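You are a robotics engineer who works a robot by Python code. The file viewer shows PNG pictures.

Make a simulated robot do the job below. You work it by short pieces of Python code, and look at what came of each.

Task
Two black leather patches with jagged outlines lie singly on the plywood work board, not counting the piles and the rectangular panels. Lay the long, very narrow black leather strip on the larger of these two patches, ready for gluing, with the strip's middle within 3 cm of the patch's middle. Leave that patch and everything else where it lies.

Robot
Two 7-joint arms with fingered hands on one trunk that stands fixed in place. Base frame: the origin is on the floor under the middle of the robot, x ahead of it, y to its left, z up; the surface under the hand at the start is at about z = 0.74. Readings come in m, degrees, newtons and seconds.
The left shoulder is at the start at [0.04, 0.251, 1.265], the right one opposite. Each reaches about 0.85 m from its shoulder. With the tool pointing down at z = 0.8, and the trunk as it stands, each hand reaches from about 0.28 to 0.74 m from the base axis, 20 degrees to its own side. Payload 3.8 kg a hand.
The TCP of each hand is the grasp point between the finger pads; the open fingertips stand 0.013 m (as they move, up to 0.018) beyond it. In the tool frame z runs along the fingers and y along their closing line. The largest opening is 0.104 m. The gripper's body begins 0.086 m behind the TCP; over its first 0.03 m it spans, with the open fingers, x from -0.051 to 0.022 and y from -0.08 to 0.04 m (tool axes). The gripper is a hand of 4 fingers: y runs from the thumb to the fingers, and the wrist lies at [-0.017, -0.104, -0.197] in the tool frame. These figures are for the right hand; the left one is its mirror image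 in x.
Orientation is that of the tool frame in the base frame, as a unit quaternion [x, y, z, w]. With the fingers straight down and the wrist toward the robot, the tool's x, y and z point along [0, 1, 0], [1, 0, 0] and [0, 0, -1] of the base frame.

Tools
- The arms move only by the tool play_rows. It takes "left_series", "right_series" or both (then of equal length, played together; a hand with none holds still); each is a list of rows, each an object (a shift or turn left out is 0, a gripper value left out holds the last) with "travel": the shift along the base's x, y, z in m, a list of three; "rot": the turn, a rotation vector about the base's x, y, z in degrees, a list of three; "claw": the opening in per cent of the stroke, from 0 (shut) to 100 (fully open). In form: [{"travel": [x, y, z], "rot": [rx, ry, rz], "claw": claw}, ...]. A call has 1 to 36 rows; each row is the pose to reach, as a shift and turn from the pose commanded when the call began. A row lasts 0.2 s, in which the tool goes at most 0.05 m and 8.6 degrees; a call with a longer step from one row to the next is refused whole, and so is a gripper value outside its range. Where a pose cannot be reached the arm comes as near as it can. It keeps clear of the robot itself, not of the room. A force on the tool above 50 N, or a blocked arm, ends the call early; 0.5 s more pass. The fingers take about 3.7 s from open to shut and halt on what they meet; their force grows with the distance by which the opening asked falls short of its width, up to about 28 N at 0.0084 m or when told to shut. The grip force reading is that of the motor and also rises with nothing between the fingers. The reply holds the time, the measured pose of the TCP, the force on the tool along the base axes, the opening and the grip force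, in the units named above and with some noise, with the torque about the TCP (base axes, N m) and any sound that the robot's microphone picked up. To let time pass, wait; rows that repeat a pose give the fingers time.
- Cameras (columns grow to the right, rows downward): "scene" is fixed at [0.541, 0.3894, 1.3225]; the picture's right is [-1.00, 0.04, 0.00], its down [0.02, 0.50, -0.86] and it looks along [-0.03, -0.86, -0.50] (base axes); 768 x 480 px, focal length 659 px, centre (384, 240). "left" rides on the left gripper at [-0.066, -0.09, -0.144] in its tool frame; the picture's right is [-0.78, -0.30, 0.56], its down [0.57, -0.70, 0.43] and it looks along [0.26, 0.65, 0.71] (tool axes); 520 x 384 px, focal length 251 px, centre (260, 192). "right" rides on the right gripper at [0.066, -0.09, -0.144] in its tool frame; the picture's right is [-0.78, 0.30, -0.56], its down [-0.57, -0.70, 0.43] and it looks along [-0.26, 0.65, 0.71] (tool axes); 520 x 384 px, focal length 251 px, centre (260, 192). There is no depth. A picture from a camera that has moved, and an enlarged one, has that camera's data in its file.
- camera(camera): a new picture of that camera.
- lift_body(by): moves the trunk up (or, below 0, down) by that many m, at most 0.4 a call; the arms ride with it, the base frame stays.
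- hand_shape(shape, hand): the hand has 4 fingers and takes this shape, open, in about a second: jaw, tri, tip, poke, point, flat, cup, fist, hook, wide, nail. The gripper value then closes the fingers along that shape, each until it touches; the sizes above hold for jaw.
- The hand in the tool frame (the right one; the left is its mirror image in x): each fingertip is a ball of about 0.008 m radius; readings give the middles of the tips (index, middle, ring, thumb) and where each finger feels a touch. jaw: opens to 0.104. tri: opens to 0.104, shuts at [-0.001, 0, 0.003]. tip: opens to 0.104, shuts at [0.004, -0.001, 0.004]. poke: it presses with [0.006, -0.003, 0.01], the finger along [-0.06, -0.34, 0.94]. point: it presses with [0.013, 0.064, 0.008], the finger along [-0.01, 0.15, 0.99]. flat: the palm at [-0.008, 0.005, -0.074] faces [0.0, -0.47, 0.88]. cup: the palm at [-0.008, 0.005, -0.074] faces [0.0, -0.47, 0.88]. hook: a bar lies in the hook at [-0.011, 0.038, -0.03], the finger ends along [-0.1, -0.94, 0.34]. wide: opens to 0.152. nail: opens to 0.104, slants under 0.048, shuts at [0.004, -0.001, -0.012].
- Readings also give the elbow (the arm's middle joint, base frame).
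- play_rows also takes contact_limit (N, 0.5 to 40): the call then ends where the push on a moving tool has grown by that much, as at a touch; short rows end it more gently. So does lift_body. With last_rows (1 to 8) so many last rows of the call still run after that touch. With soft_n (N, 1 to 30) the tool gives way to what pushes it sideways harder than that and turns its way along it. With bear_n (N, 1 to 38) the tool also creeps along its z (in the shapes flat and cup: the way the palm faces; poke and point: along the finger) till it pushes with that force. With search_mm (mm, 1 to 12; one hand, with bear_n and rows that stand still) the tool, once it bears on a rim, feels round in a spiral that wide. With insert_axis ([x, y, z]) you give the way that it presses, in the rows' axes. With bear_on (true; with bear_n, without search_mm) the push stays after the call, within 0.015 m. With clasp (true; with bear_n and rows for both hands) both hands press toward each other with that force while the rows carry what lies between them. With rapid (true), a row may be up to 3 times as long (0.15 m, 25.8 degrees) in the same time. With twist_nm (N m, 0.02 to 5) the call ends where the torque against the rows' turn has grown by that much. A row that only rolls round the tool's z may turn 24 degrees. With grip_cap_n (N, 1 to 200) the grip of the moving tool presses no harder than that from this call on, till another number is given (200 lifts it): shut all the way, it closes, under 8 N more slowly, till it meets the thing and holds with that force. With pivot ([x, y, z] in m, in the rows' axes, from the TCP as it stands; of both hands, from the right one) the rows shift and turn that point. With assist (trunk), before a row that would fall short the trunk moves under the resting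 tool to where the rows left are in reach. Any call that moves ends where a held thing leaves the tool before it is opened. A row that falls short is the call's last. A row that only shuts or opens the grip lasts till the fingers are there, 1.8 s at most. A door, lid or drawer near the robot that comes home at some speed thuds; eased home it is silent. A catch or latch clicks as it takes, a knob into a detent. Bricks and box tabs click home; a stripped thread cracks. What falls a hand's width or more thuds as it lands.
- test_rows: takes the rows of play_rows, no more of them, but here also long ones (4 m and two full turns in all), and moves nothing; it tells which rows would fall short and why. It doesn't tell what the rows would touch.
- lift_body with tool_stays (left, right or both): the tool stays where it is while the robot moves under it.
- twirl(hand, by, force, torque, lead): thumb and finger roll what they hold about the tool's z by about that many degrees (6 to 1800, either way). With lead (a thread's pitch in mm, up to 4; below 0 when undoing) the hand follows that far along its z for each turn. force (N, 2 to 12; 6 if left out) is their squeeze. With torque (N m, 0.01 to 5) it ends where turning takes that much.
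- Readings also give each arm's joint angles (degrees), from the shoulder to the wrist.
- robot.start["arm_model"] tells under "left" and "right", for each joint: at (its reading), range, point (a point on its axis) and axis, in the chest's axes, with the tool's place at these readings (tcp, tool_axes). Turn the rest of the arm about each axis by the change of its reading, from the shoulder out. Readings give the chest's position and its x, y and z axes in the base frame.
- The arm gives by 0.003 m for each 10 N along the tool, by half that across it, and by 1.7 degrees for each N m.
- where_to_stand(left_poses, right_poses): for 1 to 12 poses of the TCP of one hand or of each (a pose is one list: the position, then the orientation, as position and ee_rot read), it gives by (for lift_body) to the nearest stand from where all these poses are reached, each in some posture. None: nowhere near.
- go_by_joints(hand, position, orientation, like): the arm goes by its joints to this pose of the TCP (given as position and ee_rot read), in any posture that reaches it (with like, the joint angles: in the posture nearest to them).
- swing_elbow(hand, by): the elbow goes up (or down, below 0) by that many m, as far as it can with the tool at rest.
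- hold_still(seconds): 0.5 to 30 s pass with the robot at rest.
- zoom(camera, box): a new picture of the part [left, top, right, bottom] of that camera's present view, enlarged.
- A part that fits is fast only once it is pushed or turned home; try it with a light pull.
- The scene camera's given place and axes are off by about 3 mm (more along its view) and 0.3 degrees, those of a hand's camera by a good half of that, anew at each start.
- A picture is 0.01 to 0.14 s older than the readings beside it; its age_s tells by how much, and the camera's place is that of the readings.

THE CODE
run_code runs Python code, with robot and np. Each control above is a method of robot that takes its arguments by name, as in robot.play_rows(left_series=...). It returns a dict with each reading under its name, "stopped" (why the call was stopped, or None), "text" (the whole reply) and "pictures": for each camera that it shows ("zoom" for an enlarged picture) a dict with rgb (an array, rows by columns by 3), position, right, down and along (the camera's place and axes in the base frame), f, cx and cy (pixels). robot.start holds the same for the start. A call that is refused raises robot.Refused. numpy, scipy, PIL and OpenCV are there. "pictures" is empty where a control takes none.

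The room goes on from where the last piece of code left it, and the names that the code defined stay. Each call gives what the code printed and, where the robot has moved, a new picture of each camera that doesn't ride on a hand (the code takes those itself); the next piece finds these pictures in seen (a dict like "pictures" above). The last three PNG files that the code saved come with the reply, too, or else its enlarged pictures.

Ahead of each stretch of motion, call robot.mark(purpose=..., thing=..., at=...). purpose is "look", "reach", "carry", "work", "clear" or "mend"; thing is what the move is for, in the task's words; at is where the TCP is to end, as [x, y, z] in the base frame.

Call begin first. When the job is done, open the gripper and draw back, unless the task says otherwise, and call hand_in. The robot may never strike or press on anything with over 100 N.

Request:
begin()

```text
The code runs in /workdir/runs/start0.
clock: 0.0
left_position: [0.365, -0.0183, 0.952]
left_ee_rot: [0.707, 0.707, -0.001, -0.001]
left_force: [0.6, -0.6, -0.2]
left_torque: [-0.01, 0.01, 0.01]
left_width: 0.1034
left_grip_force: 0.1
left_shape: jaw
left_fingertips: [[-0.0116, 0.0594, 0.0031], [0.0116, 0.0594, 0.0037], [0.035, 0.0603, 0.0001], [0.0005, -0.0604, 0.0005]]
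left_joint angles: [17.8, -5.0, -52.2, 122.4, -21.9, -110.5, 41.3]
left_elbow: [0.1387, 0.2003, 0.9631]
right_position: [0.3929, -0.456, 0.9743]
right_ee_rot: [0.706, 0.708, 0.0, -0.001]
right_force: [-0.8, -0.5, -0.7]
right_torque: [-0.01, 0.03, 0.0]
right_width: 0.1036
right_grip_force: 0.0
right_shape: jaw
right_fingertips: [[0.0111, 0.0592, 0.0038], [-0.0114, 0.0602, 0.0031], [-0.0356, 0.0589, 0.0005], [0.0002, -0.06, 0.0007]]
right_joint angles: [-35.0, 70.2, 31.0, 124.0, 56.5, -57.6, 26.7]
right_elbow: [0.0017, -0.5543, 1.1735]
trunk travel left (down, up): [-0.416, 0.34]
chest position: [0.0224, -0.0025, 1.2649]
chest axes: [[0.9984, 0.0003, -0.0563], [-0.0002, 1.0, 0.0017], [0.0563, -0.0017, 0.9984]]
at 0 s; pictures: scene
```

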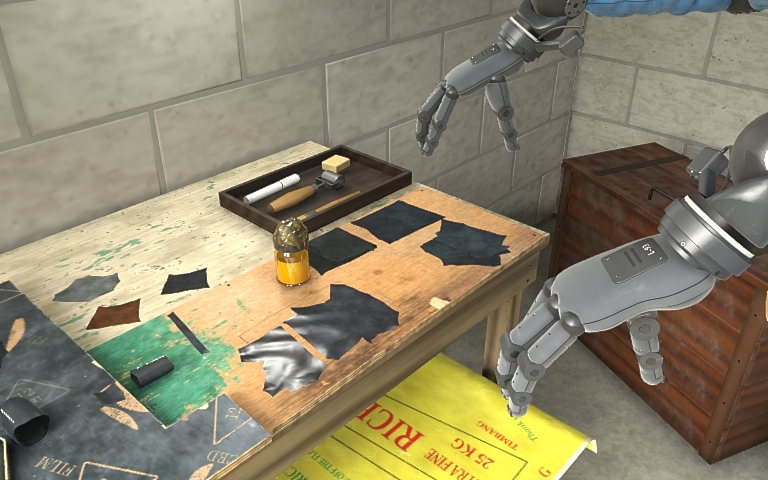

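```python
from PIL import Image
print(robot.start.keys())
p=robot.start['pictures']['scene']
print({k:v for k,v in p.items() if k!='rgb'})
z1=robot.zoom(camera='scene',box=[210,250,430,410])
z2=robot.zoom(camera='scene',box=[130,280,250,380])
z3=robot.zoom(camera='scene',box=[290,170,560,310])
for i,z in enumerate([z1,z2,z3]):
    q=z['pictures']['zoom']; print({k:v for k,v in q.items() if k!='rgb'},q['rgb'].shape)
    Image.fromarray(q['rgb']).save(f'z{i}.png')
```

```text
dict_keys(['stopped', 'text', 'clock', 'left_position', 'left_ee_rot', 'left_force', 'left_torque', 'left_width', 'left_grip_force', 'left_shape', 'left_fingertips', 'left_joint angles', 'left_elbow', 'right_position', 'right_ee_rot', 'right_force', 'right_torque', 'right_width', 'right_grip_force', 'right_shape', 'right_fingertips', 'right_joint angles', 'right_elbow', 'trunk travel left (down, up)', 'chest position', 'chest axes', 'pictures', 'arm_model'])
{'position': array([0.541 , 0.3894, 1.3225]), 'right': array([-0.9993,  0.0369,  0.    ]), 'down': array([ 0.0186,  0.5046, -0.8631]), 'along': array([-0.0319, -0.8626, -0.5049]), 'f': 659.4, 'cx': 384.0, 'cy': 240.0, 'age_s': 0.017}
{'position': array([0.541 , 0.3894, 1.3225]), 'right': array([-0.9993,  0.0369,  0.    ]), 'down': array([ 0.0186,  0.5046, -0.8631]), 'along': array([-0.0319, -0.8626, -0.5049]), 'f': 1978.2, 'cx': 576.0, 'cy': -30.0, 'age_s': 0.017} (480, 768, 3)
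{'position': array([0.541 , 0.3894, 1.3225]), 'right': array([-0.9993,  0.0369,  0.    ]), 'down': array([ 0.0186,  0.5046, -0.8631]), 'along': array([-0.0319, -0.8626, -0.5049]), 'f': 3165.1, 'cx': 1315.2, 'cy': -192.0, 'age_s': 0.017} (480, 768, 3)
{'position': array([0.541 , 0.3894, 1.3225]), 'right': array([-0.9993,  0.0369,  0.    ]), 'down': array([ 0.0186,  0.5046, -0.8631]), 'along': array([-0.0319, -0.8626, -0.5049]), 'f': 1875.6, 'cx': 267.4, 'cy': 240.0, 'age_s': 0.017} (480, 768, 3)
at 0 s; pictures: z0.png, z1.png, z2.png
```

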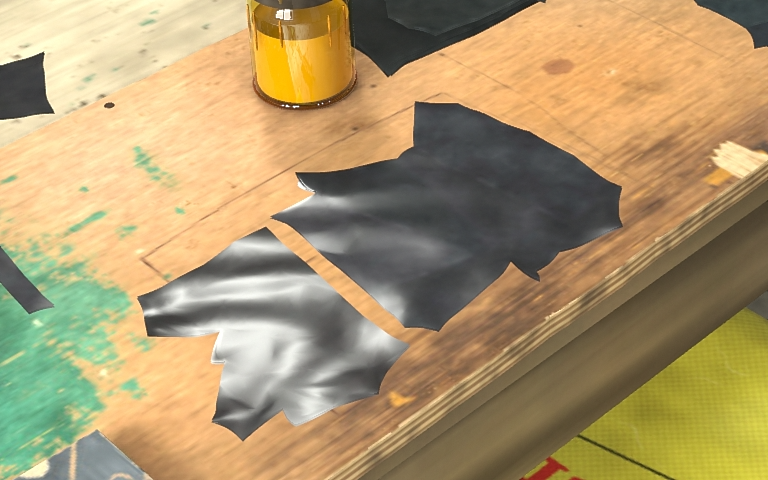

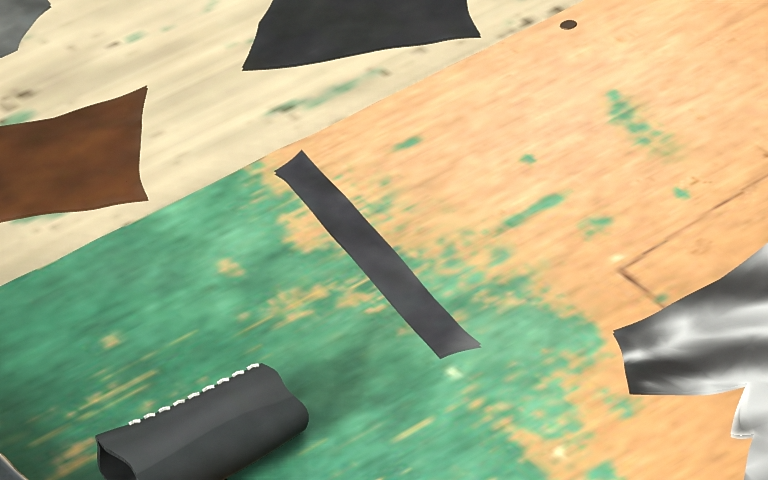

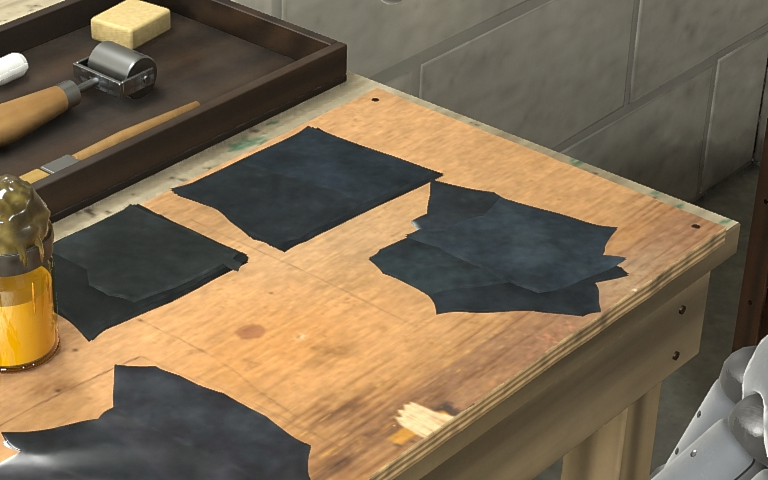

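```python
def ray(p,u,v):
    d=np.array(p['along'])+np.array(p['right'])*(u-p['cx'])/p['f']+np.array(p['down'])*(v-p['cy'])/p['f']
    return np.array(p['position']),d/np.linalg.norm(d)
def onz(p,u,v,z=0.74):
    o,d=ray(p,u,v); return o+d*(z-o[2])/d[2]
def proj(p,X):
    d=np.array(X)-np.array(p['position']); w=d@np.array(p['along'])
    return np.array([p['cx']+p['f']*(d@np.array(p['right']))/w,p['cy']+p['f']*(d@np.array(p['down']))/w])
Z1=z1['pictures']['zoom'];Z2=z2['pictures']['zoom'];Z3=z3['pictures']['zoom']
for uv in [(302,151),(275,173),(441,358),(481,346)]: print(onz(Z2,*uv))
big=[(272,217),(314,193),(297,173),(350,169),(398,158),(414,146),(415,102),(458,103),(540,137),(621,186),(622,226),(552,256),(539,280),(511,262),(438,330),(405,326)]
small=[(138,297),(266,227),(408,345),(378,392),(296,425),(283,410),(243,440),(212,421),(224,364),(211,361),(218,333),(148,336)]
import cv2
for P in (big,small):
    W=np.array([onz(Z1,*uv) for uv in P])[:,:2].astype(np.float32)
    m=cv2.moments(W*1000); print(m['m00'],m['m10']/m['m00'],m['m01']/m['m00'])
    print(W.round(3).tolist())
L=robot.camera(camera='left')['pictures']['left'];R=robot.camera(camera='right')['pictures']['right']
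Image.fromarray(L['rgb']).resize((1040,768)).save('L.png');Image.fromarray(R['rgb']).resize((1040,768)).save('R.png')
print({k:v for k,v in L.items() if k!='rgb'});print({k:v for k,v in R.items() if k!='rgb'})
print(robot.start['arm_model'])
```

```text
[ 0.82328624 -0.40850334  0.74      ]
[ 0.82882426 -0.39750707  0.74      ]
[ 0.76100137 -0.30893297  0.74      ]
[ 0.75075359 -0.31373327  0.74      ]
16842.88108959049 571.7139003713316 -381.4307201345917
[[0.6589999794960022, -0.37599998712539673], [0.6399999856948853, -0.39500001072883606], [0.6499999761581421, -0.41200000047683716], [0.6240000128746033, -0.414000004529953], [0.6000000238418579, -0.421999990940094], [0.5929999947547913, -0.4320000112056732], [0.5929999947547913, -0.47200000286102295], [0.5709999799728394, -0.4699999988079071], [0.5289999842643738, -0.43799999356269836], [0.49000000953674316, -0.39500001072883606], [0.4909999966621399, -0.3630000054836273], [0.5249999761581421, -0.3409999907016754], [0.5320000052452087, -0.3240000009536743], [0.5440000295639038, -0.33799999952316284], [0.5770000219345093, -0.29100000858306885], [0.5920000076293945, -0.2939999997615814]]
9051.458611815702 650.7127998836296 -295.22111693831107
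[[0.7139999866485596, -0.3190000057220459], [0.6610000133514404, -0.36800000071525574], [0.5899999737739563, -0.28200000524520874], [0.6019999980926514, -0.25200000405311584], [0.6349999904632568, -0.2329999953508377], [0.6420000195503235, -0.24199999868869781], [0.656000018119812, -0.22499999403953552], [0.6710000038146973, -0.2370000034570694], [0.6700000166893005, -0.2720000147819519], [0.6759999990463257, -0.27399998903274536], [0.675000011920929, -0.2930000126361847], [0.7059999704360962, -0.2919999957084656]]
{'position': array([ 0.2746, -0.0837,  1.0957]), 'right': array([-0.2969, -0.7748, -0.5582]), 'down': array([-0.7018,  0.5735, -0.4227]), 'along': array([ 0.6476,  0.2663, -0.714 ]), 'f': 251.2, 'cx': 260.0, 'cy': 192.0, 'age_s': 0.039}
{'position': array([ 0.3038, -0.3896,  1.1173]), 'right': array([ 0.2979, -0.7756,  0.5566]), 'down': array([-0.7011, -0.5734, -0.4238]), 'along': array([ 0.6478, -0.264 , -0.7146]), 'f': 251.2, 'cx': 260.0, 'cy': 192.0, 'age_s': 0.029}
{'left': {'at': [17.8, -4.99, -52.22, 122.39, -21.94, -110.49, 41.34], 'range': [[-66.0, 170.0], [-23.0, 147.0], [-147.0, 147.0], [2.0, 144.0], [-164.0, 164.0], [-115.0, 115.0], [-172.0, 172.0]], 'point': [[0.0177, 0.1838, 0.0004], [0.0177, 0.2528, 0.0003], [0.0473, 0.2442, -0.0914], [0.133, 0.201, -0.2977], [0.1791, 0.1275, -0.2485], [0.2419, 0.0026, -0.1022], [0.2775, 0.0026, -0.1441]], 'axis': [[-0.0001, -1.0, 0.0017], [0.9516, 0.0004, 0.3074], [-0.3062, 0.0886, 0.9478], [-0.7685, -0.6106, -0.1912], [-0.3104, 0.6171, -0.7231], [-0.5037, -0.7519, -0.4254], [-0.6465, 0.0015, 0.7629]], 'slides': [False, False, False, False, False, False, False], 'tcp': [0.3575, -0.0145, -0.2924], 'tool_axes': [[-0.0003, 1.0, -0.0022], [0.9984, 0.0004, 0.0572], [0.0572, -0.0021, -0.9984]]}, 'right': {'at': [-35.01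, 70.16, 30.98, 123.95, 56.52, -57.59, 26.68], 'range': [[-66.0, 170.0], [-23.0, 147.0], [-147.0, 147.0], [2.0, 144.0], [-164.0, 164.0], [-115.0, 115.0], [-172.0, 172.0]], 'point': [[0.0176, -0.1795, 0.001], [0.0176, -0.2485, 0.0012], [-0.0012, -0.3395, -0.0256], [-0.016, -0.5571, -0.0908], [0.0831, -0.5468, -0.0918], [0.2696, -0.4698, -0.0762], [0.3052, -0.4699, -0.1181]], 'axis': [[-0.0001, -1.0, 0.0017], [-0.8201, 0.001, 0.5722], [-0.1943, -0.9411, -0.2768], [0.0392, -0.2894, 0.9564], [0.9216, 0.3804, 0.0773], [0.3438, -0.8923, 0.2927], [0.6462, -0.0014, -0.7631]], 'slides': [False, False, False, False, False, False, False], 'tcp': [0.3851, -0.4535, -0.2665], 'tool_axes': [[-0.0012, 1.0, -0.0029], [0.9984, 0.0014, 0.0568], [0.0568, -0.0028, -0.9984]]}}
at 0 s; pictures: L.png, R.png
```

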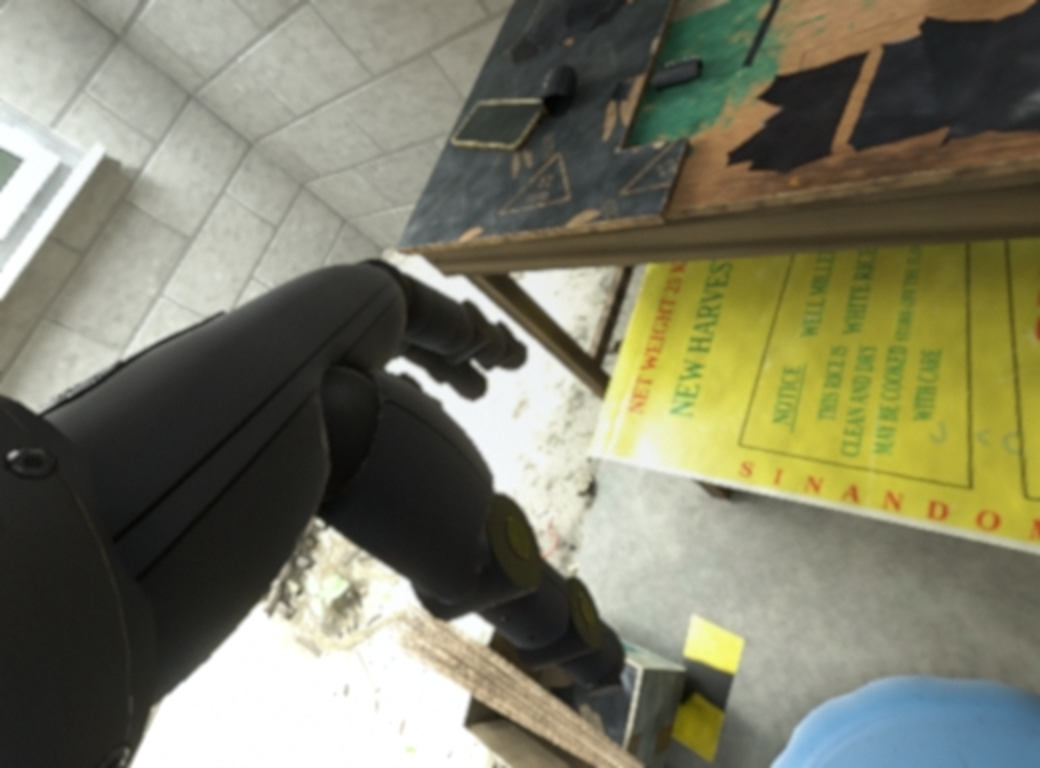

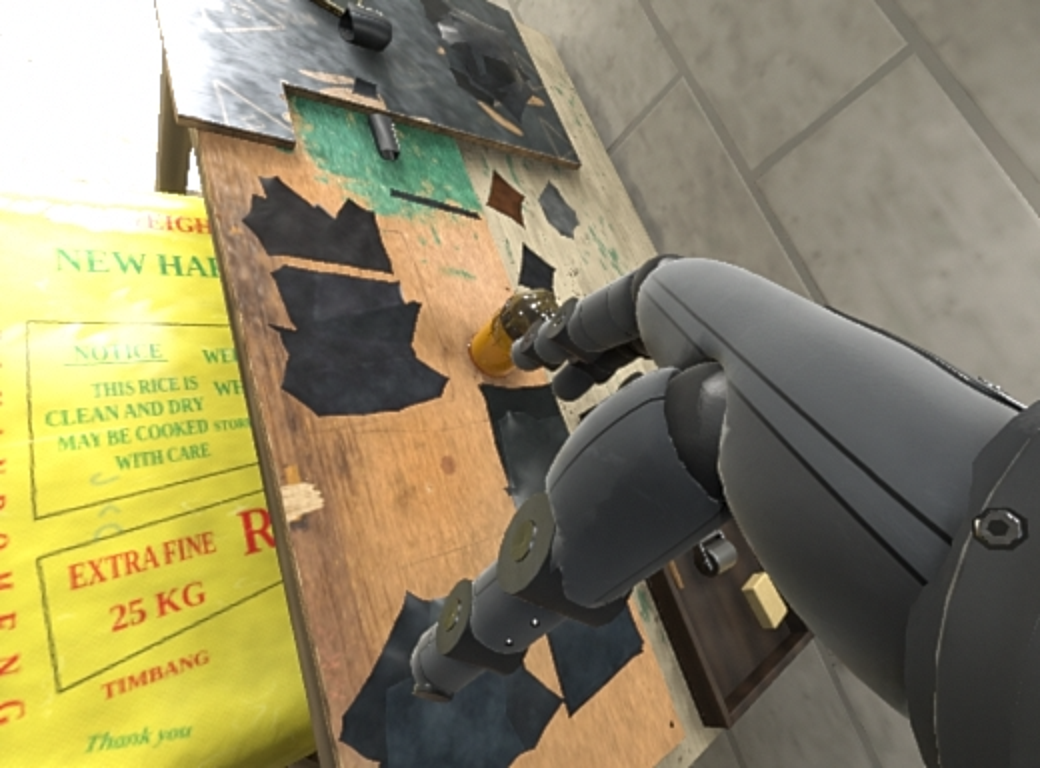

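```python
r1=robot.zoom(camera='right',box=[110,75,280,215])['pictures']['zoom']
r2=robot.zoom(camera='right',box=[175,70,262,134])['pictures']['zoom']
s0=robot.zoom(camera='scene',box=[0,230,300,480])['pictures']['zoom']
for n,q in [('r1',r1),('r2',r2),('s0',s0)]:
    Image.fromarray(q['rgb']).save(n+'.png'); print(q['rgb'].shape,q['f'],q['cx'],q['cy'])
```

```text
(384, 520, 3) 688.9 438.3 320.9
(384, 520, 3) 1501.2 508.0 729.9
(480, 768, 3) 1266.0 737.3 19.2
at 0 s; pictures: r1.png, r2.png, s0.png
```

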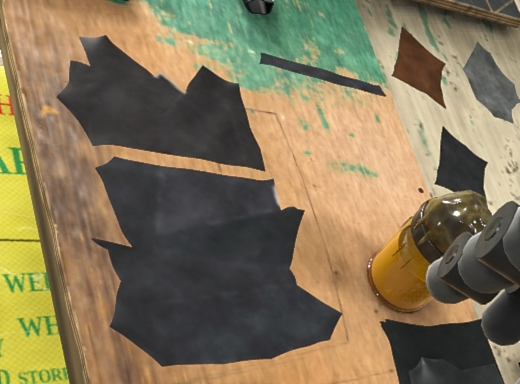

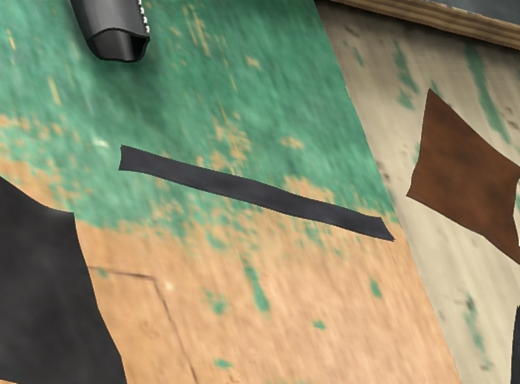

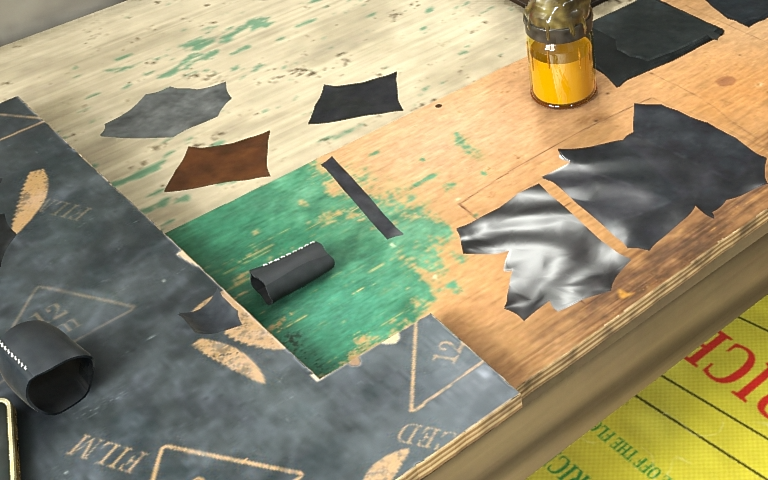

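```python
def tri(*obs):
    A=np.zeros((3,3));b=np.zeros(3);rs=[]
    for p,uv in obs:
        o,d=ray(p,*uv);M=np.eye(3)-np.outer(d,d);A+=M;b+=M@o;rs.append((o,M))
    X=np.linalg.solve(A,b)
    return X,[round(float(np.linalg.norm(M@(X-o))),4) for o,M in rs]
for a,b in [((302,151),(394,240)),((275,173),(382,219)),((441,358),(122,145)),((481,346),(119,170))]:
    print('strip',tri((Z2,a),(r2,b)))
for a,b in [((415,102),(342,314)),((458,103),(331,339)),((621,186),(162,365)),((622,226),(110,326)),((539,280),(92,239)),((438,330),(96,168)),((405,326),(113,157)),((272,217),(274,180)),((297,173),(305,210)),((266,227),(264,171)),((408,345),(93,145)),((138,297),(238,84)),((109,105),(420,190))]:
    print(tri((Z1,a),(r1,b)))
```

```text
strip (array([ 0.82013828, -0.40084104,  0.74451299]), [0.0011, 0.0011])
strip (array([ 0.82660843, -0.39208651,  0.74342662]), [0.0006, 0.0006])
strip (array([ 0.75934137, -0.30401035,  0.74389488]), [0.0002, 0.0002])
strip (array([ 0.7490581 , -0.30920341,  0.74310969]), [0.0007, 0.0007])
(array([ 0.59230259, -0.46023244,  0.74746755]), [0.0007, 0.0007])
(array([ 0.57062516, -0.46204781,  0.74557265]), [0.0001, 0.0001])
(array([ 0.49006654, -0.38577642,  0.74643759]), [0.0004, 0.0004])
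(array([ 0.49176286, -0.35164716,  0.7486562 ]), [0.0002, 0.0002])
(array([ 0.5314868 , -0.31382331,  0.74821066]), [0.0003, 0.0003])
(array([ 0.57679727, -0.2861945 ,  0.7440064 ]), [0.0002, 0.0002])
(array([ 0.59107556, -0.28828894,  0.74462777]), [0.0007, 0.0007])
(array([ 0.65787048, -0.37092182,  0.74373682]), [0.0003, 0.0003])
(array([ 0.64825697, -0.40025091,  0.74805656]), [0.0002, 0.0002])
(array([ 0.65940915, -0.36202291,  0.74415583]), [0.0009, 0.0009])
(array([ 0.58941323, -0.27561821,  0.74479398]), [0.0005, 0.0005])
(array([ 0.71134663, -0.30936867,  0.74706698]), [0.0008, 0.0008])
(array([ 0.75061969, -0.46764286,  0.74384533]), [0.0013, 0.0013])
at 0 s; pictures: none, as the robot has not moved
```

```python
from scipy.spatial.transform import Rotation as Rot
def ori(yaw,tilt=0):
    R0=np.array([[0,1,0],[1,0,0],[0,0,-1.]]).T
    return Rot.from_euler('z',yaw,degrees=True)*Rot.from_euler('y',-tilt,degrees=True)*Rot.from_matrix(R0)
S=np.array([0.789,-0.351,0.755]);P=np.array([0.571,-0.376,0.757])
for yaw in (37.6,0,-20,-52.4):
    q=ori(yaw).as_quat().tolist()
    r=robot.where_to_stand(right_poses=[S.tolist()+q,(S+[0,0,.08]).tolist()+q,P.tolist()+q,(P+[0,0,.1]).tolist()+q])
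    print('R',yaw,r['text'])
    r=robot.where_to_stand(left_poses=[S.tolist()+q,(S+[0,0,.08]).tolist()+q,P.tolist()+q,(P+[0,0,.1]).tolist()+q])
    print('L',yaw,r['text'])
print('bottle base',onz(Z1,304,80,.743),onz(r1,400,280,.743))
print('roll',[onz(s0,*uv,.755).round(3) for uv in [(252,272),(270,302),(320,243),(333,263)]])
a=robot.zoom(camera='scene',box=[124,292,252,372])['pictures']['zoom']
Image.fromarray(a['rgb'][90:400,230:560]).resize((1320,1240),Image.LANCZOS).save('a.png')
Image.fromarray(r2['rgb'][120:270,100:420]).resize((1280,600),Image.LANCZOS).save('b.png')
l1=robot.zoom(camera='left',box=[340,0,427,64])['pictures']['zoom']
Image.fromarray(l1['rgb']).resize((1040,768),Image.LANCZOS).save('c.png')
```

```text
R 37.6 by: -0.4
L 37.6 by: None
R 0 by: -0.4
L 0 by: None
R -20 by: -0.4
L -20 by: None
R -52.4 by: -0.4
L -52.4 by: None
bottle base [ 0.65266353 -0.49061884  0.743     ] [ 0.65340865 -0.4866776   0.743     ]
roll [array([ 0.838, -0.261,  0.755]), array([ 0.818, -0.232,  0.755]), array([ 0.801, -0.289,  0.755]), array([ 0.787, -0.268,  0.755])]
at 0 s; pictures: scene, a.png, b.png, c.png
```

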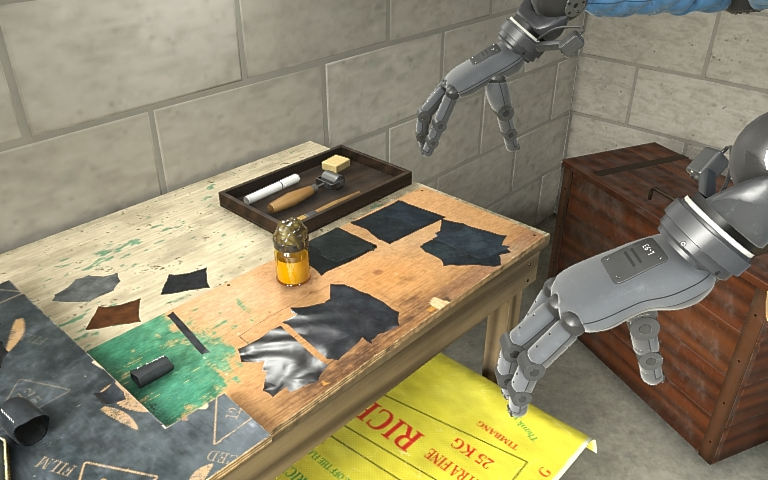

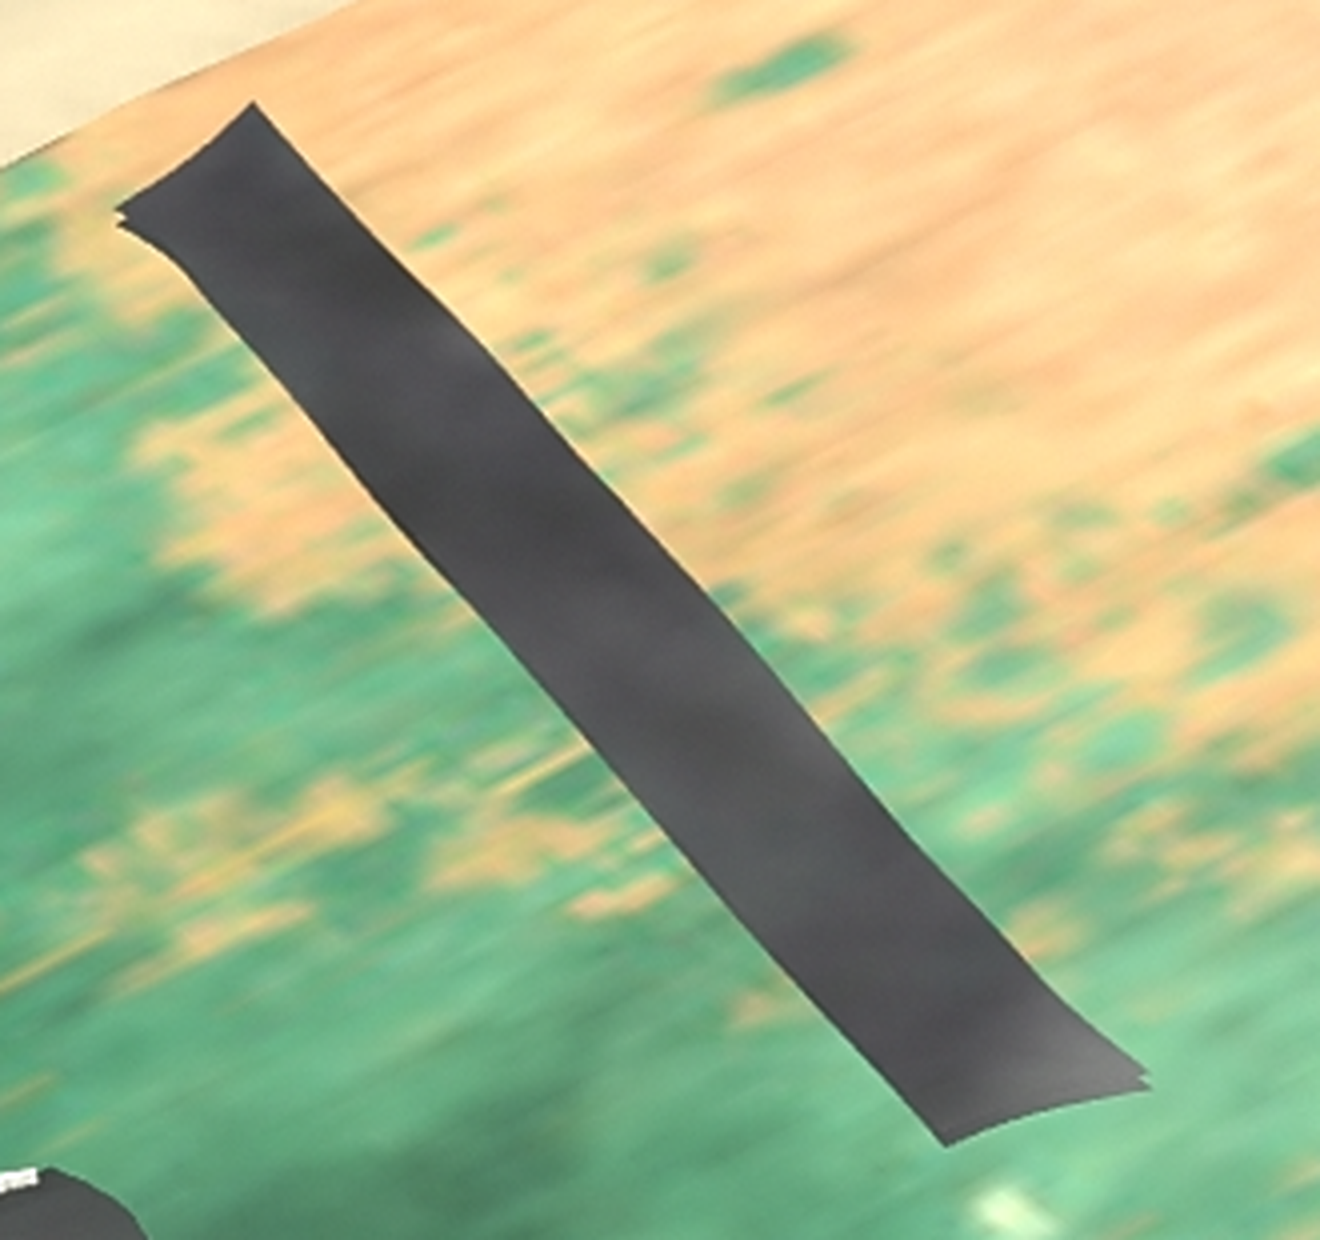

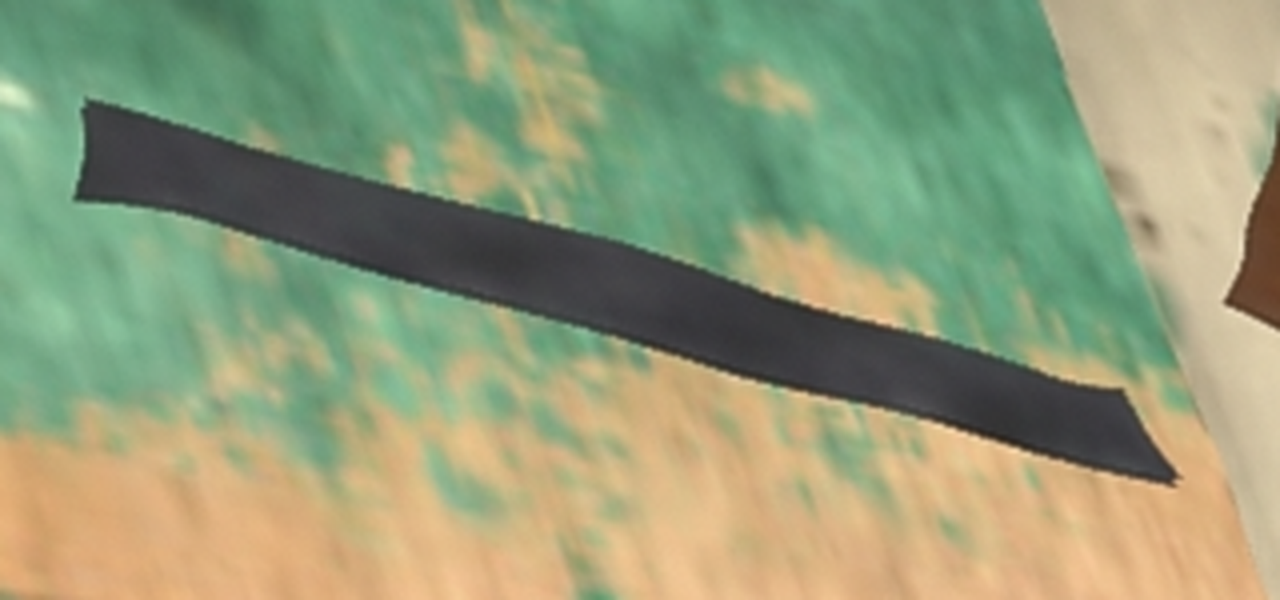

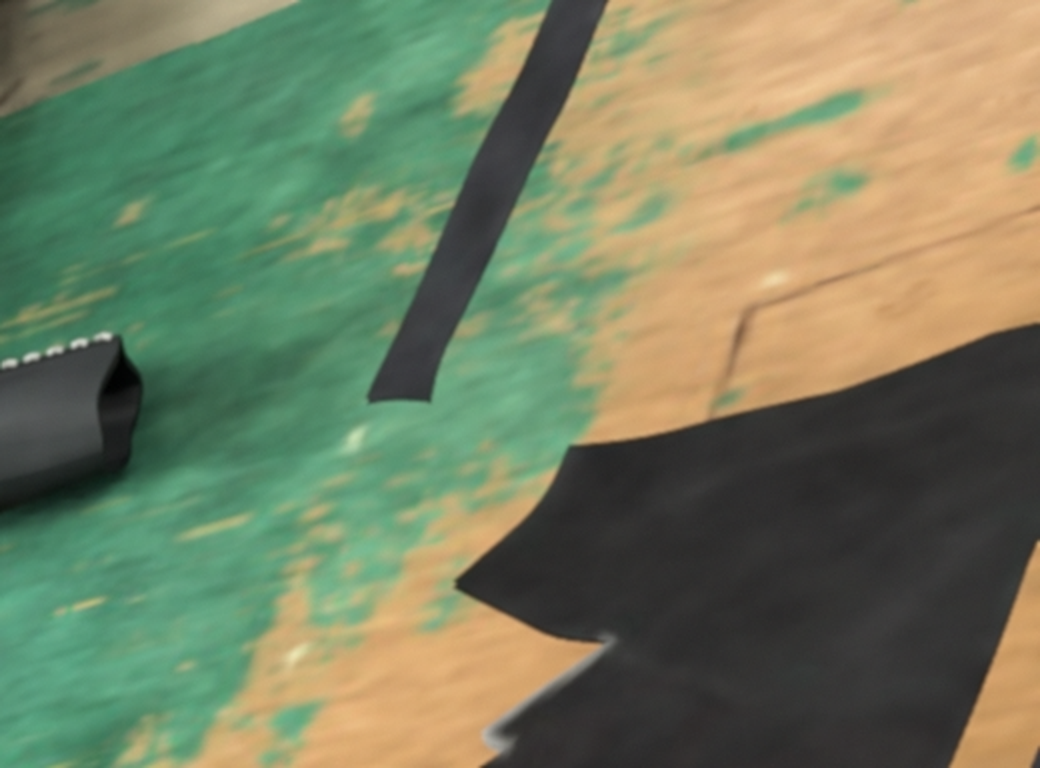

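```python
sc=robot.start['pictures']['scene']
print('edge',[onz(sc,*uv,.743).round(3) for uv in [(550,234),(410,337),(272,438),(420,184),(325,142)]])
print('bottle top',tri((sc,(291,218)),(R,(270,150))))
def ori2(yaw,roll=0,tilt=0):
    R0=np.array([[0,1,0],[1,0,0],[0,0,-1.]]).T
    return Rot.from_euler('z',yaw,degrees=True)*Rot.from_euler('x',roll,degrees=True)*Rot.from_euler('y',-tilt,degrees=True)*Rot.from_matrix(R0)
for yaw,roll in [(37.6,0),(37.6,-15),(37.6,-30),(-52.4,0),(-52.4,15),(-52.4,30),(-52.4,40),(0,0)]:
    o=ori2(yaw,roll);q=o.as_quat().tolist()
    w=S+o.apply([-0.017,-0.104,-0.197])
    r=robot.where_to_stand(right_poses=[S.tolist()+q])
    rv=(o*Rot.from_quat(robot.start['right_ee_rot']).inv()).as_rotvec(degrees=True)
    t=robot.test_rows(right_series=[{'travel':(S-np.array(robot.start['right_position'])).tolist(),'rot':rv.tolist()}])
    print(yaw,roll,w.round(3),o.apply([0,0,1]).round(2),r['text'],'|',t['text'])
```

```text
edge [array([ 0.21 , -0.611,  0.743]), array([ 0.478, -0.332,  0.743]), array([ 0.65 , -0.155,  0.743]), array([ 0.423, -0.824,  0.743]), array([ 0.625, -1.058,  0.743])]
bottle top (array([ 0.64480003, -0.47806775,  0.85065687]), [0.0052, 0.0052])
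37.6 0 [ 0.717 -0.428  0.952] [ 0.  0. -1.] by: -0.4 | right hand would fall short: row 1 (row 1: the arm is stretched; short by 0.144 m and 11.0 degrees; the last pose is in reach with the trunk moved by -0.4 m; with assist the robot looks for a place from which the rows are in reach)
right fingertips at the last pose, as now bent (base frame): [[0.829, -0.305, 0.754], [0.843, -0.323, 0.753], [0.857, -0.343, 0.757], [0.741, -0.387, 0.756]]
37.6 -15 [ 0.686 -0.387  0.95 ] [ 0.16 -0.21 -0.97] by: -0.4 | right hand would fall short: row 1 (row 1: the arm is stretched; short by 0.116 m and 10.0 degrees; the last pose is in reach with the trunk moved by -0.3 m; with assist the robot looks for a place from which the rows are in reach)
right fingertips at the last pose, as now bent (base frame): [[0.829, -0.306, 0.751], [0.844, -0.323, 0.756], [0.856, -0.342, 0.766], [0.742, -0.388, 0.756]]
37.6 -30 [ 0.655 -0.348  0.934] [ 0.31 -0.4  -0.87] by: -0.4 | right hand would fall short: row 1 (row 1: the arm is stretched; short by 0.091 m and 10.0 degrees; the last pose is in reach with the trunk moved by -0.25 m; with assist the robot looks for a place from which the rows are in reach)
right fingertips at the last pose, as now bent (base frame): [[0.83, -0.308, 0.748], [0.844, -0.323, 0.759], [0.854, -0.339, 0.775], [0.742, -0.388, 0.756]]
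-52.4 0 [ 0.712 -0.279  0.952] [ 0.  0. -1.] by: -0.4 | right hand would fall short: row 1 (row 1: the arm is stretched; short by 0.112 m and 13.0 degrees; the last pose is in reach with the trunk moved by -0.3 m; with assist the robot looks for a place from which the rows are in reach)
right fingertips at the last pose, as now bent (base frame): [[0.835, -0.39, 0.754], [0.817, -0.405, 0.753], [0.797, -0.419, 0.757], [0.753, -0.303, 0.756]]
-52.4 15 [ 0.672 -0.31   0.941] [ 0.21  0.16 -0.97] by: -0.4 | right hand would fall short: row 1 (row 1: the arm is stretched; short by 0.093 m and 10.0 degrees; the last pose is in reach with the trunk moved by -0.25 m; with assist the robot looks for a place from which the rows are in reach)
right fingertips at the last pose, as now bent (base frame): [[0.835, -0.39, 0.757], [0.818, -0.404, 0.75], [0.798, -0.418, 0.748], [0.753, -0.303, 0.756]]
-52.4 30 [ 0.636 -0.338  0.917] [ 0.4   0.31 -0.87] by: -0.4 | right hand would fall short: row 1 (row 1: the arm is stretched; short by 0.08 m and 10.0 degrees; the last pose is in reach with the trunk moved by -0.2 m; with assist the robot looks for a place from which the rows are in reach)
right fingertips at the last pose, as now bent (base frame): [[0.834, -0.39, 0.76], [0.82, -0.403, 0.748], [0.801, -0.416, 0.74], [0.753, -0.303, 0.756]]
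-52.4 40 [ 0.615 -0.354  0.895] [ 0.51  0.39 -0.77] by: -0.3 | right hand would fall short: row 1 (row 1: the arm is stretched; short by 0.077 m and 11.0 degrees; the last pose is in reach with the trunk moved by -0.2 m; with assist the robot looks for a place from which the rows are in reach)
right fingertips at the last pose, as now bent (base frame): [[0.834, -0.391, 0.762], [0.821, -0.402, 0.747], [0.804, -0.414, 0.735], [0.753, -0.303, 0.756]]
0 0 [ 0.685 -0.368  0.952] [ 0.  0. -1.] by: -0.4 | right hand would fall short: row 1 (row 1: the arm is stretched; short by 0.112 m and 0.0 degrees; the last pose is in reach with the trunk moved by -0.3 m; with assist the robot looks for a place from which the rows are in reach)
right fingertips at the last pose, as now bent (base frame): [[0.848, -0.339, 0.754], [0.849, -0.362, 0.753], [0.848, -0.386, 0.757], [0.729, -0.351, 0.756]]
at 0 s; pictures: scene
```

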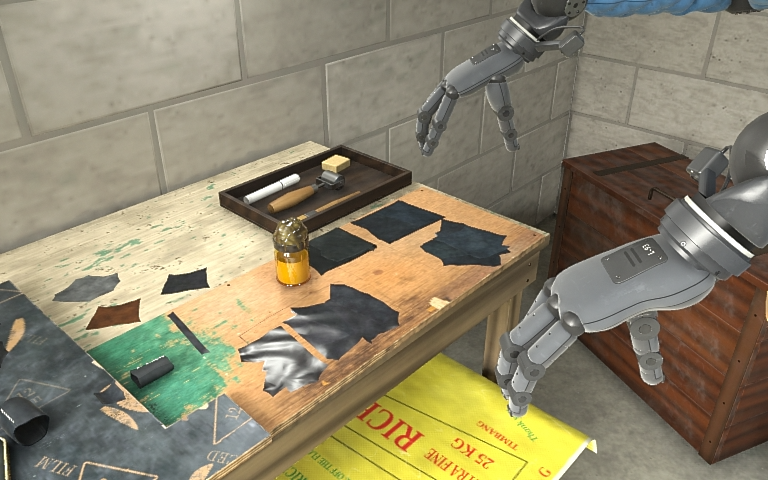

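```python
r=robot.zoom(camera='left',box=[130,200,400,384]);print(r.keys())
l2=r['pictures']['zoom']
Image.fromarray(l2['rgb']).resize((1040,768),Image.LANCZOS).save('a.png')
# where the left hand and elbow would come to, drawn in the left camera's and the scene camera's picture
im=cv2.resize(L['rgb'],(1040,768)).copy()
for z in (0.85,0.75,0.65,0.55):
    for xy in [(0.425,-0.03),(0.425,0.02),(0.305,-0.018)]:
        u=proj(L,[*xy,z])*2; cv2.circle(im,(int(u[0]),int(u[1])),5,(255,0,0),-1)
Image.fromarray(im).save('b.png')
for z in (0.3,0.45,0.6,0.74): print(z,onz(L,205,308,z).round(2),onz(L,320,383,z).round(2))
```

```text
dict_keys(['stopped', 'text', '1.93 times; it has an f, cx and cy of its own', 'pictures'])
0.3 [0.67 0.62 0.3 ] [0.3  0.27 0.3 ]
0.45 [0.59 0.49 0.45] [0.3  0.2  0.45]
0.6 [0.52 0.36 0.6 ] [0.29 0.14 0.6 ]
0.74 [0.45 0.23 0.74] [0.29 0.07 0.74]
at 0 s; pictures: a.png, b.png
```

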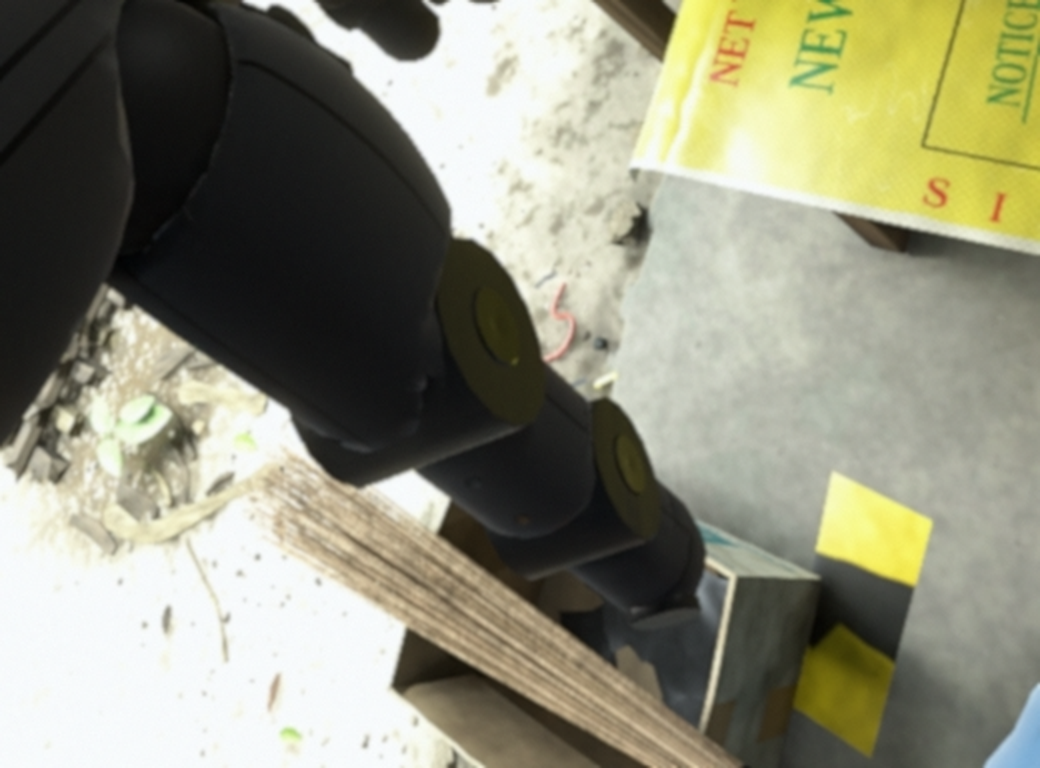

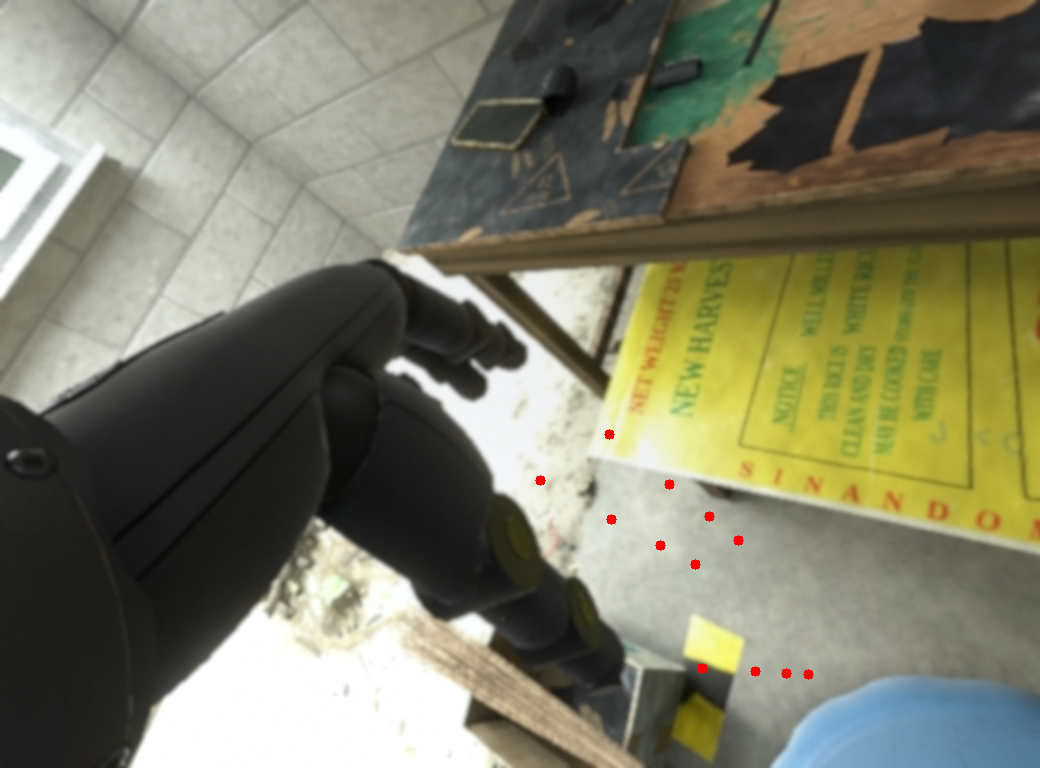

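```python
robot.mark(purpose='reach',thing='long, very narrow black leather strip',at=[0.787,-0.353,0.755])
r=robot.lift_body(by=-0.36,tool_stays='right');print(r['text'])
if not r['stopped']:
    r=robot.hand_shape(shape='tip',hand='right');print(r['text'])
last=r
```

```text
clock: 5.3
left_position: [0.3679, -0.0171, 0.5745]
left_ee_rot: [0.703, 0.704, -0.071, -0.073]
left_force: [0.3, -1.2, 0.7]
left_torque: [-0.01, -0.01, -0.01]
left_width: 0.1034
left_grip_force: 0.0
left_shape: jaw
left_fingertips: [[-0.0116, 0.0594, 0.0031], [0.0116, 0.0594, 0.0037], [0.035, 0.0603, 0.0001], [0.0005, -0.0604, 0.0005]]
left_joint angles: [23.5, -2.2, -59.1, 126.9, -22.3, -115.3, 47.0]
left_elbow: [0.1829, 0.2142, 0.6197]
right_position: [0.3942, -0.4563, 0.9758]
right_ee_rot: [0.706, 0.708, 0.0, -0.001]
right_force: [-0.3, -0.4, -0.9]
right_torque: [0.03, 0.02, 0.01]
right_width: 0.1036
right_grip_force: 0.1
right_shape: jaw
right_fingertips: [[0.0111, 0.0592, 0.0038], [-0.0114, 0.0602, 0.0031], [-0.0344, 0.0598, -0.0003], [0.0002, -0.06, 0.0007]]
right_joint angles: [-9.9, 83.2, 90.1, 122.4, 100.4, -110.4, 27.4]
right_elbow: [0.1428, -0.5715, 0.9331]
right hand out of reach, approached as far as the arm can: row 1
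trunk travel left (down, up): [-0.096, 0.66]
chest position: [0.1339, -0.0017, 0.9446]
chest axes: [[0.9369, 0.0006, -0.3496], [0.0, 1.0, 0.0017], [0.3496, -0.0016, 0.9369]]
clock: 6.2
left_position: [0.3679, -0.017, 0.574]
left_ee_rot: [0.703, 0.704, -0.072, -0.074]
left_force: [0.3, -0.9, 0.1]
left_torque: [-0.02, 0.01, -0.01]
left_width: 0.1034
left_grip_force: 0.2
left_shape: jaw
left_fingertips: [[-0.0116, 0.0594, 0.0031], [0.0116, 0.0594, 0.0037], [0.035, 0.0603, 0.0001], [0.0005, -0.0604, 0.0005]]
left_joint angles: [23.5, -2.2, -59.1, 126.9, -22.3, -115.3, 47.0]
left_elbow: [0.1829, 0.2142, 0.6197]
right_position: [0.394, -0.4574, 0.9752]
right_ee_rot: [0.706, 0.708, 0.0, -0.001]
right_force: [0.0, -0.2, 0.4]
right_torque: [-0.01, 0.02, -0.01]
right_width: 0.0982
right_grip_force: 0.0
right_shape: tip
right_fingertips: [[0.0123, 0.0582, 0.0036], [-0.0112, -0.0025, -0.0408], [-0.0297, -0.0062, -0.0508], [0.0002, -0.06, 0.0007]]
right_joint angles: [-9.9, 83.1, 90.0, 122.5, 100.3, -110.4, 27.4]
right_elbow: [0.1428, -0.5715, 0.9331]
trunk travel left (down, up): [-0.096, 0.66]
chest position: [0.1339, -0.0017, 0.9445]
chest axes: [[0.9369, 0.0006, -0.3497], [0.0, 1.0, 0.0017], [0.3497, -0.0016, 0.9369]]
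at 6 s; pictures: scene
```

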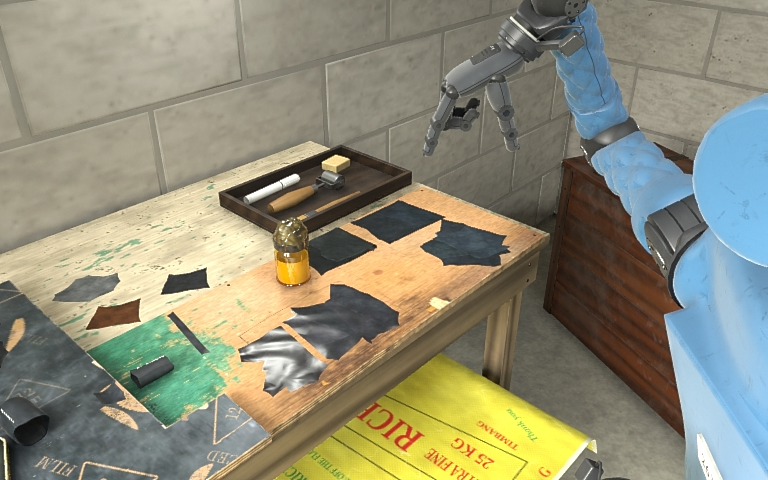

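```python
cmdP=np.array([0.394,-0.457,0.9754]);cmdR=Rot.from_quat(last['right_ee_rot'])
def rows_to(pts,oris,claws=None):
    rows=[]
    for i,(p,o) in enumerate(zip(pts,oris)):
        row={'travel':(np.array(p)-cmdP).tolist(),'rot':(o*cmdR.inv()).as_rotvec(degrees=True).tolist()}
        if claws is not None: row['claw']=float(claws[i])
        rows.append(row)
    return rows
def bez(P0,P1,P2,P3,n):
    t=np.linspace(0,1,400)[:,None]
    C=(1-t)**3*P0+3*(1-t)**2*t*np.array(P1)+3*(1-t)*t**2*np.array(P2)+t**3*np.array(P3)
    s=np.r_[0,np.cumsum(np.linalg.norm(np.diff(C,axis=0),axis=1))];s/=s[-1]
    u=np.arange(1,n+1)/n;u=3*u**2-2*u**3
    return np.array([np.interp(u,s,C[:,k]) for k in range(3)]).T,u
def slerp(a,b,u):
    rv=(b*a.inv()).as_rotvec();return [Rot.from_rotvec(rv*x)*a for x in u]
oG=ori2(-62)
H=np.array([0.789,-0.351,0.79])-oG.apply([0.0045,-0.001,0])
pts,u=bez(cmdP,[0.55,-0.37,0.94],H+[-0.06,0.0,0.08],H,18)
rows=rows_to(pts,slerp(cmdR,oG,u),np.linspace(100,38,19)[1:])
print(np.linalg.norm(np.diff(pts,axis=0),axis=1).max())
print(robot.test_rows(right_series=rows+rows_to([H-[0,0,0.04]],[oG]))['text'])
print(robot.test_rows(right_series=rows+rows_to([H+[0.015,0,-0.04]],[oG]))['text'])
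print(robot.test_rows(right_series=rows+rows_to([H+[0.03,0,-0.04]],[oG]))['text'])
```

```text
0.037840648714851856
right hand would fall short: row 16, 17, 18, 19 (row 16: joint 2 at its end (1 is at the shoulder); short by 0.008 m and 1.0 degrees; another posture of the arm reaches the last pose; with assist the robot looks for a place from which the rows are in reach)
right fingertips at the last pose, as now bent (base frame): [[0.822, -0.398, 0.748], [0.773, -0.355, 0.792], [0.755, -0.361, 0.802], [0.756, -0.3, 0.75]]
right hand would fall short: row 16, 17, 18, 19 (row 16: joint 2 at its end (1 is at the shoulder); short by 0.008 m and 1.0 degrees; another posture of the arm reaches the last pose; with assist the robot looks for a place from which the rows are in reach)
right fingertips at the last pose, as now bent (base frame): [[0.837, -0.398, 0.748], [0.788, -0.355, 0.792], [0.77, -0.361, 0.802], [0.771, -0.3, 0.75]]
right hand would fall short: row 16, 17, 18, 19 (row 16: joint 2 at its end (1 is at the shoulder); short by 0.008 m and 1.0 degrees; another posture of the arm reaches the last pose; with assist the robot looks for a place from which the rows are in reach)
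right fingertips at the last pose, as now bent (base frame): [[0.852, -0.398, 0.748], [0.803, -0.355, 0.792], [0.785, -0.361, 0.802], [0.786, -0.3, 0.75]]
at 6 s; pictures: scene
```

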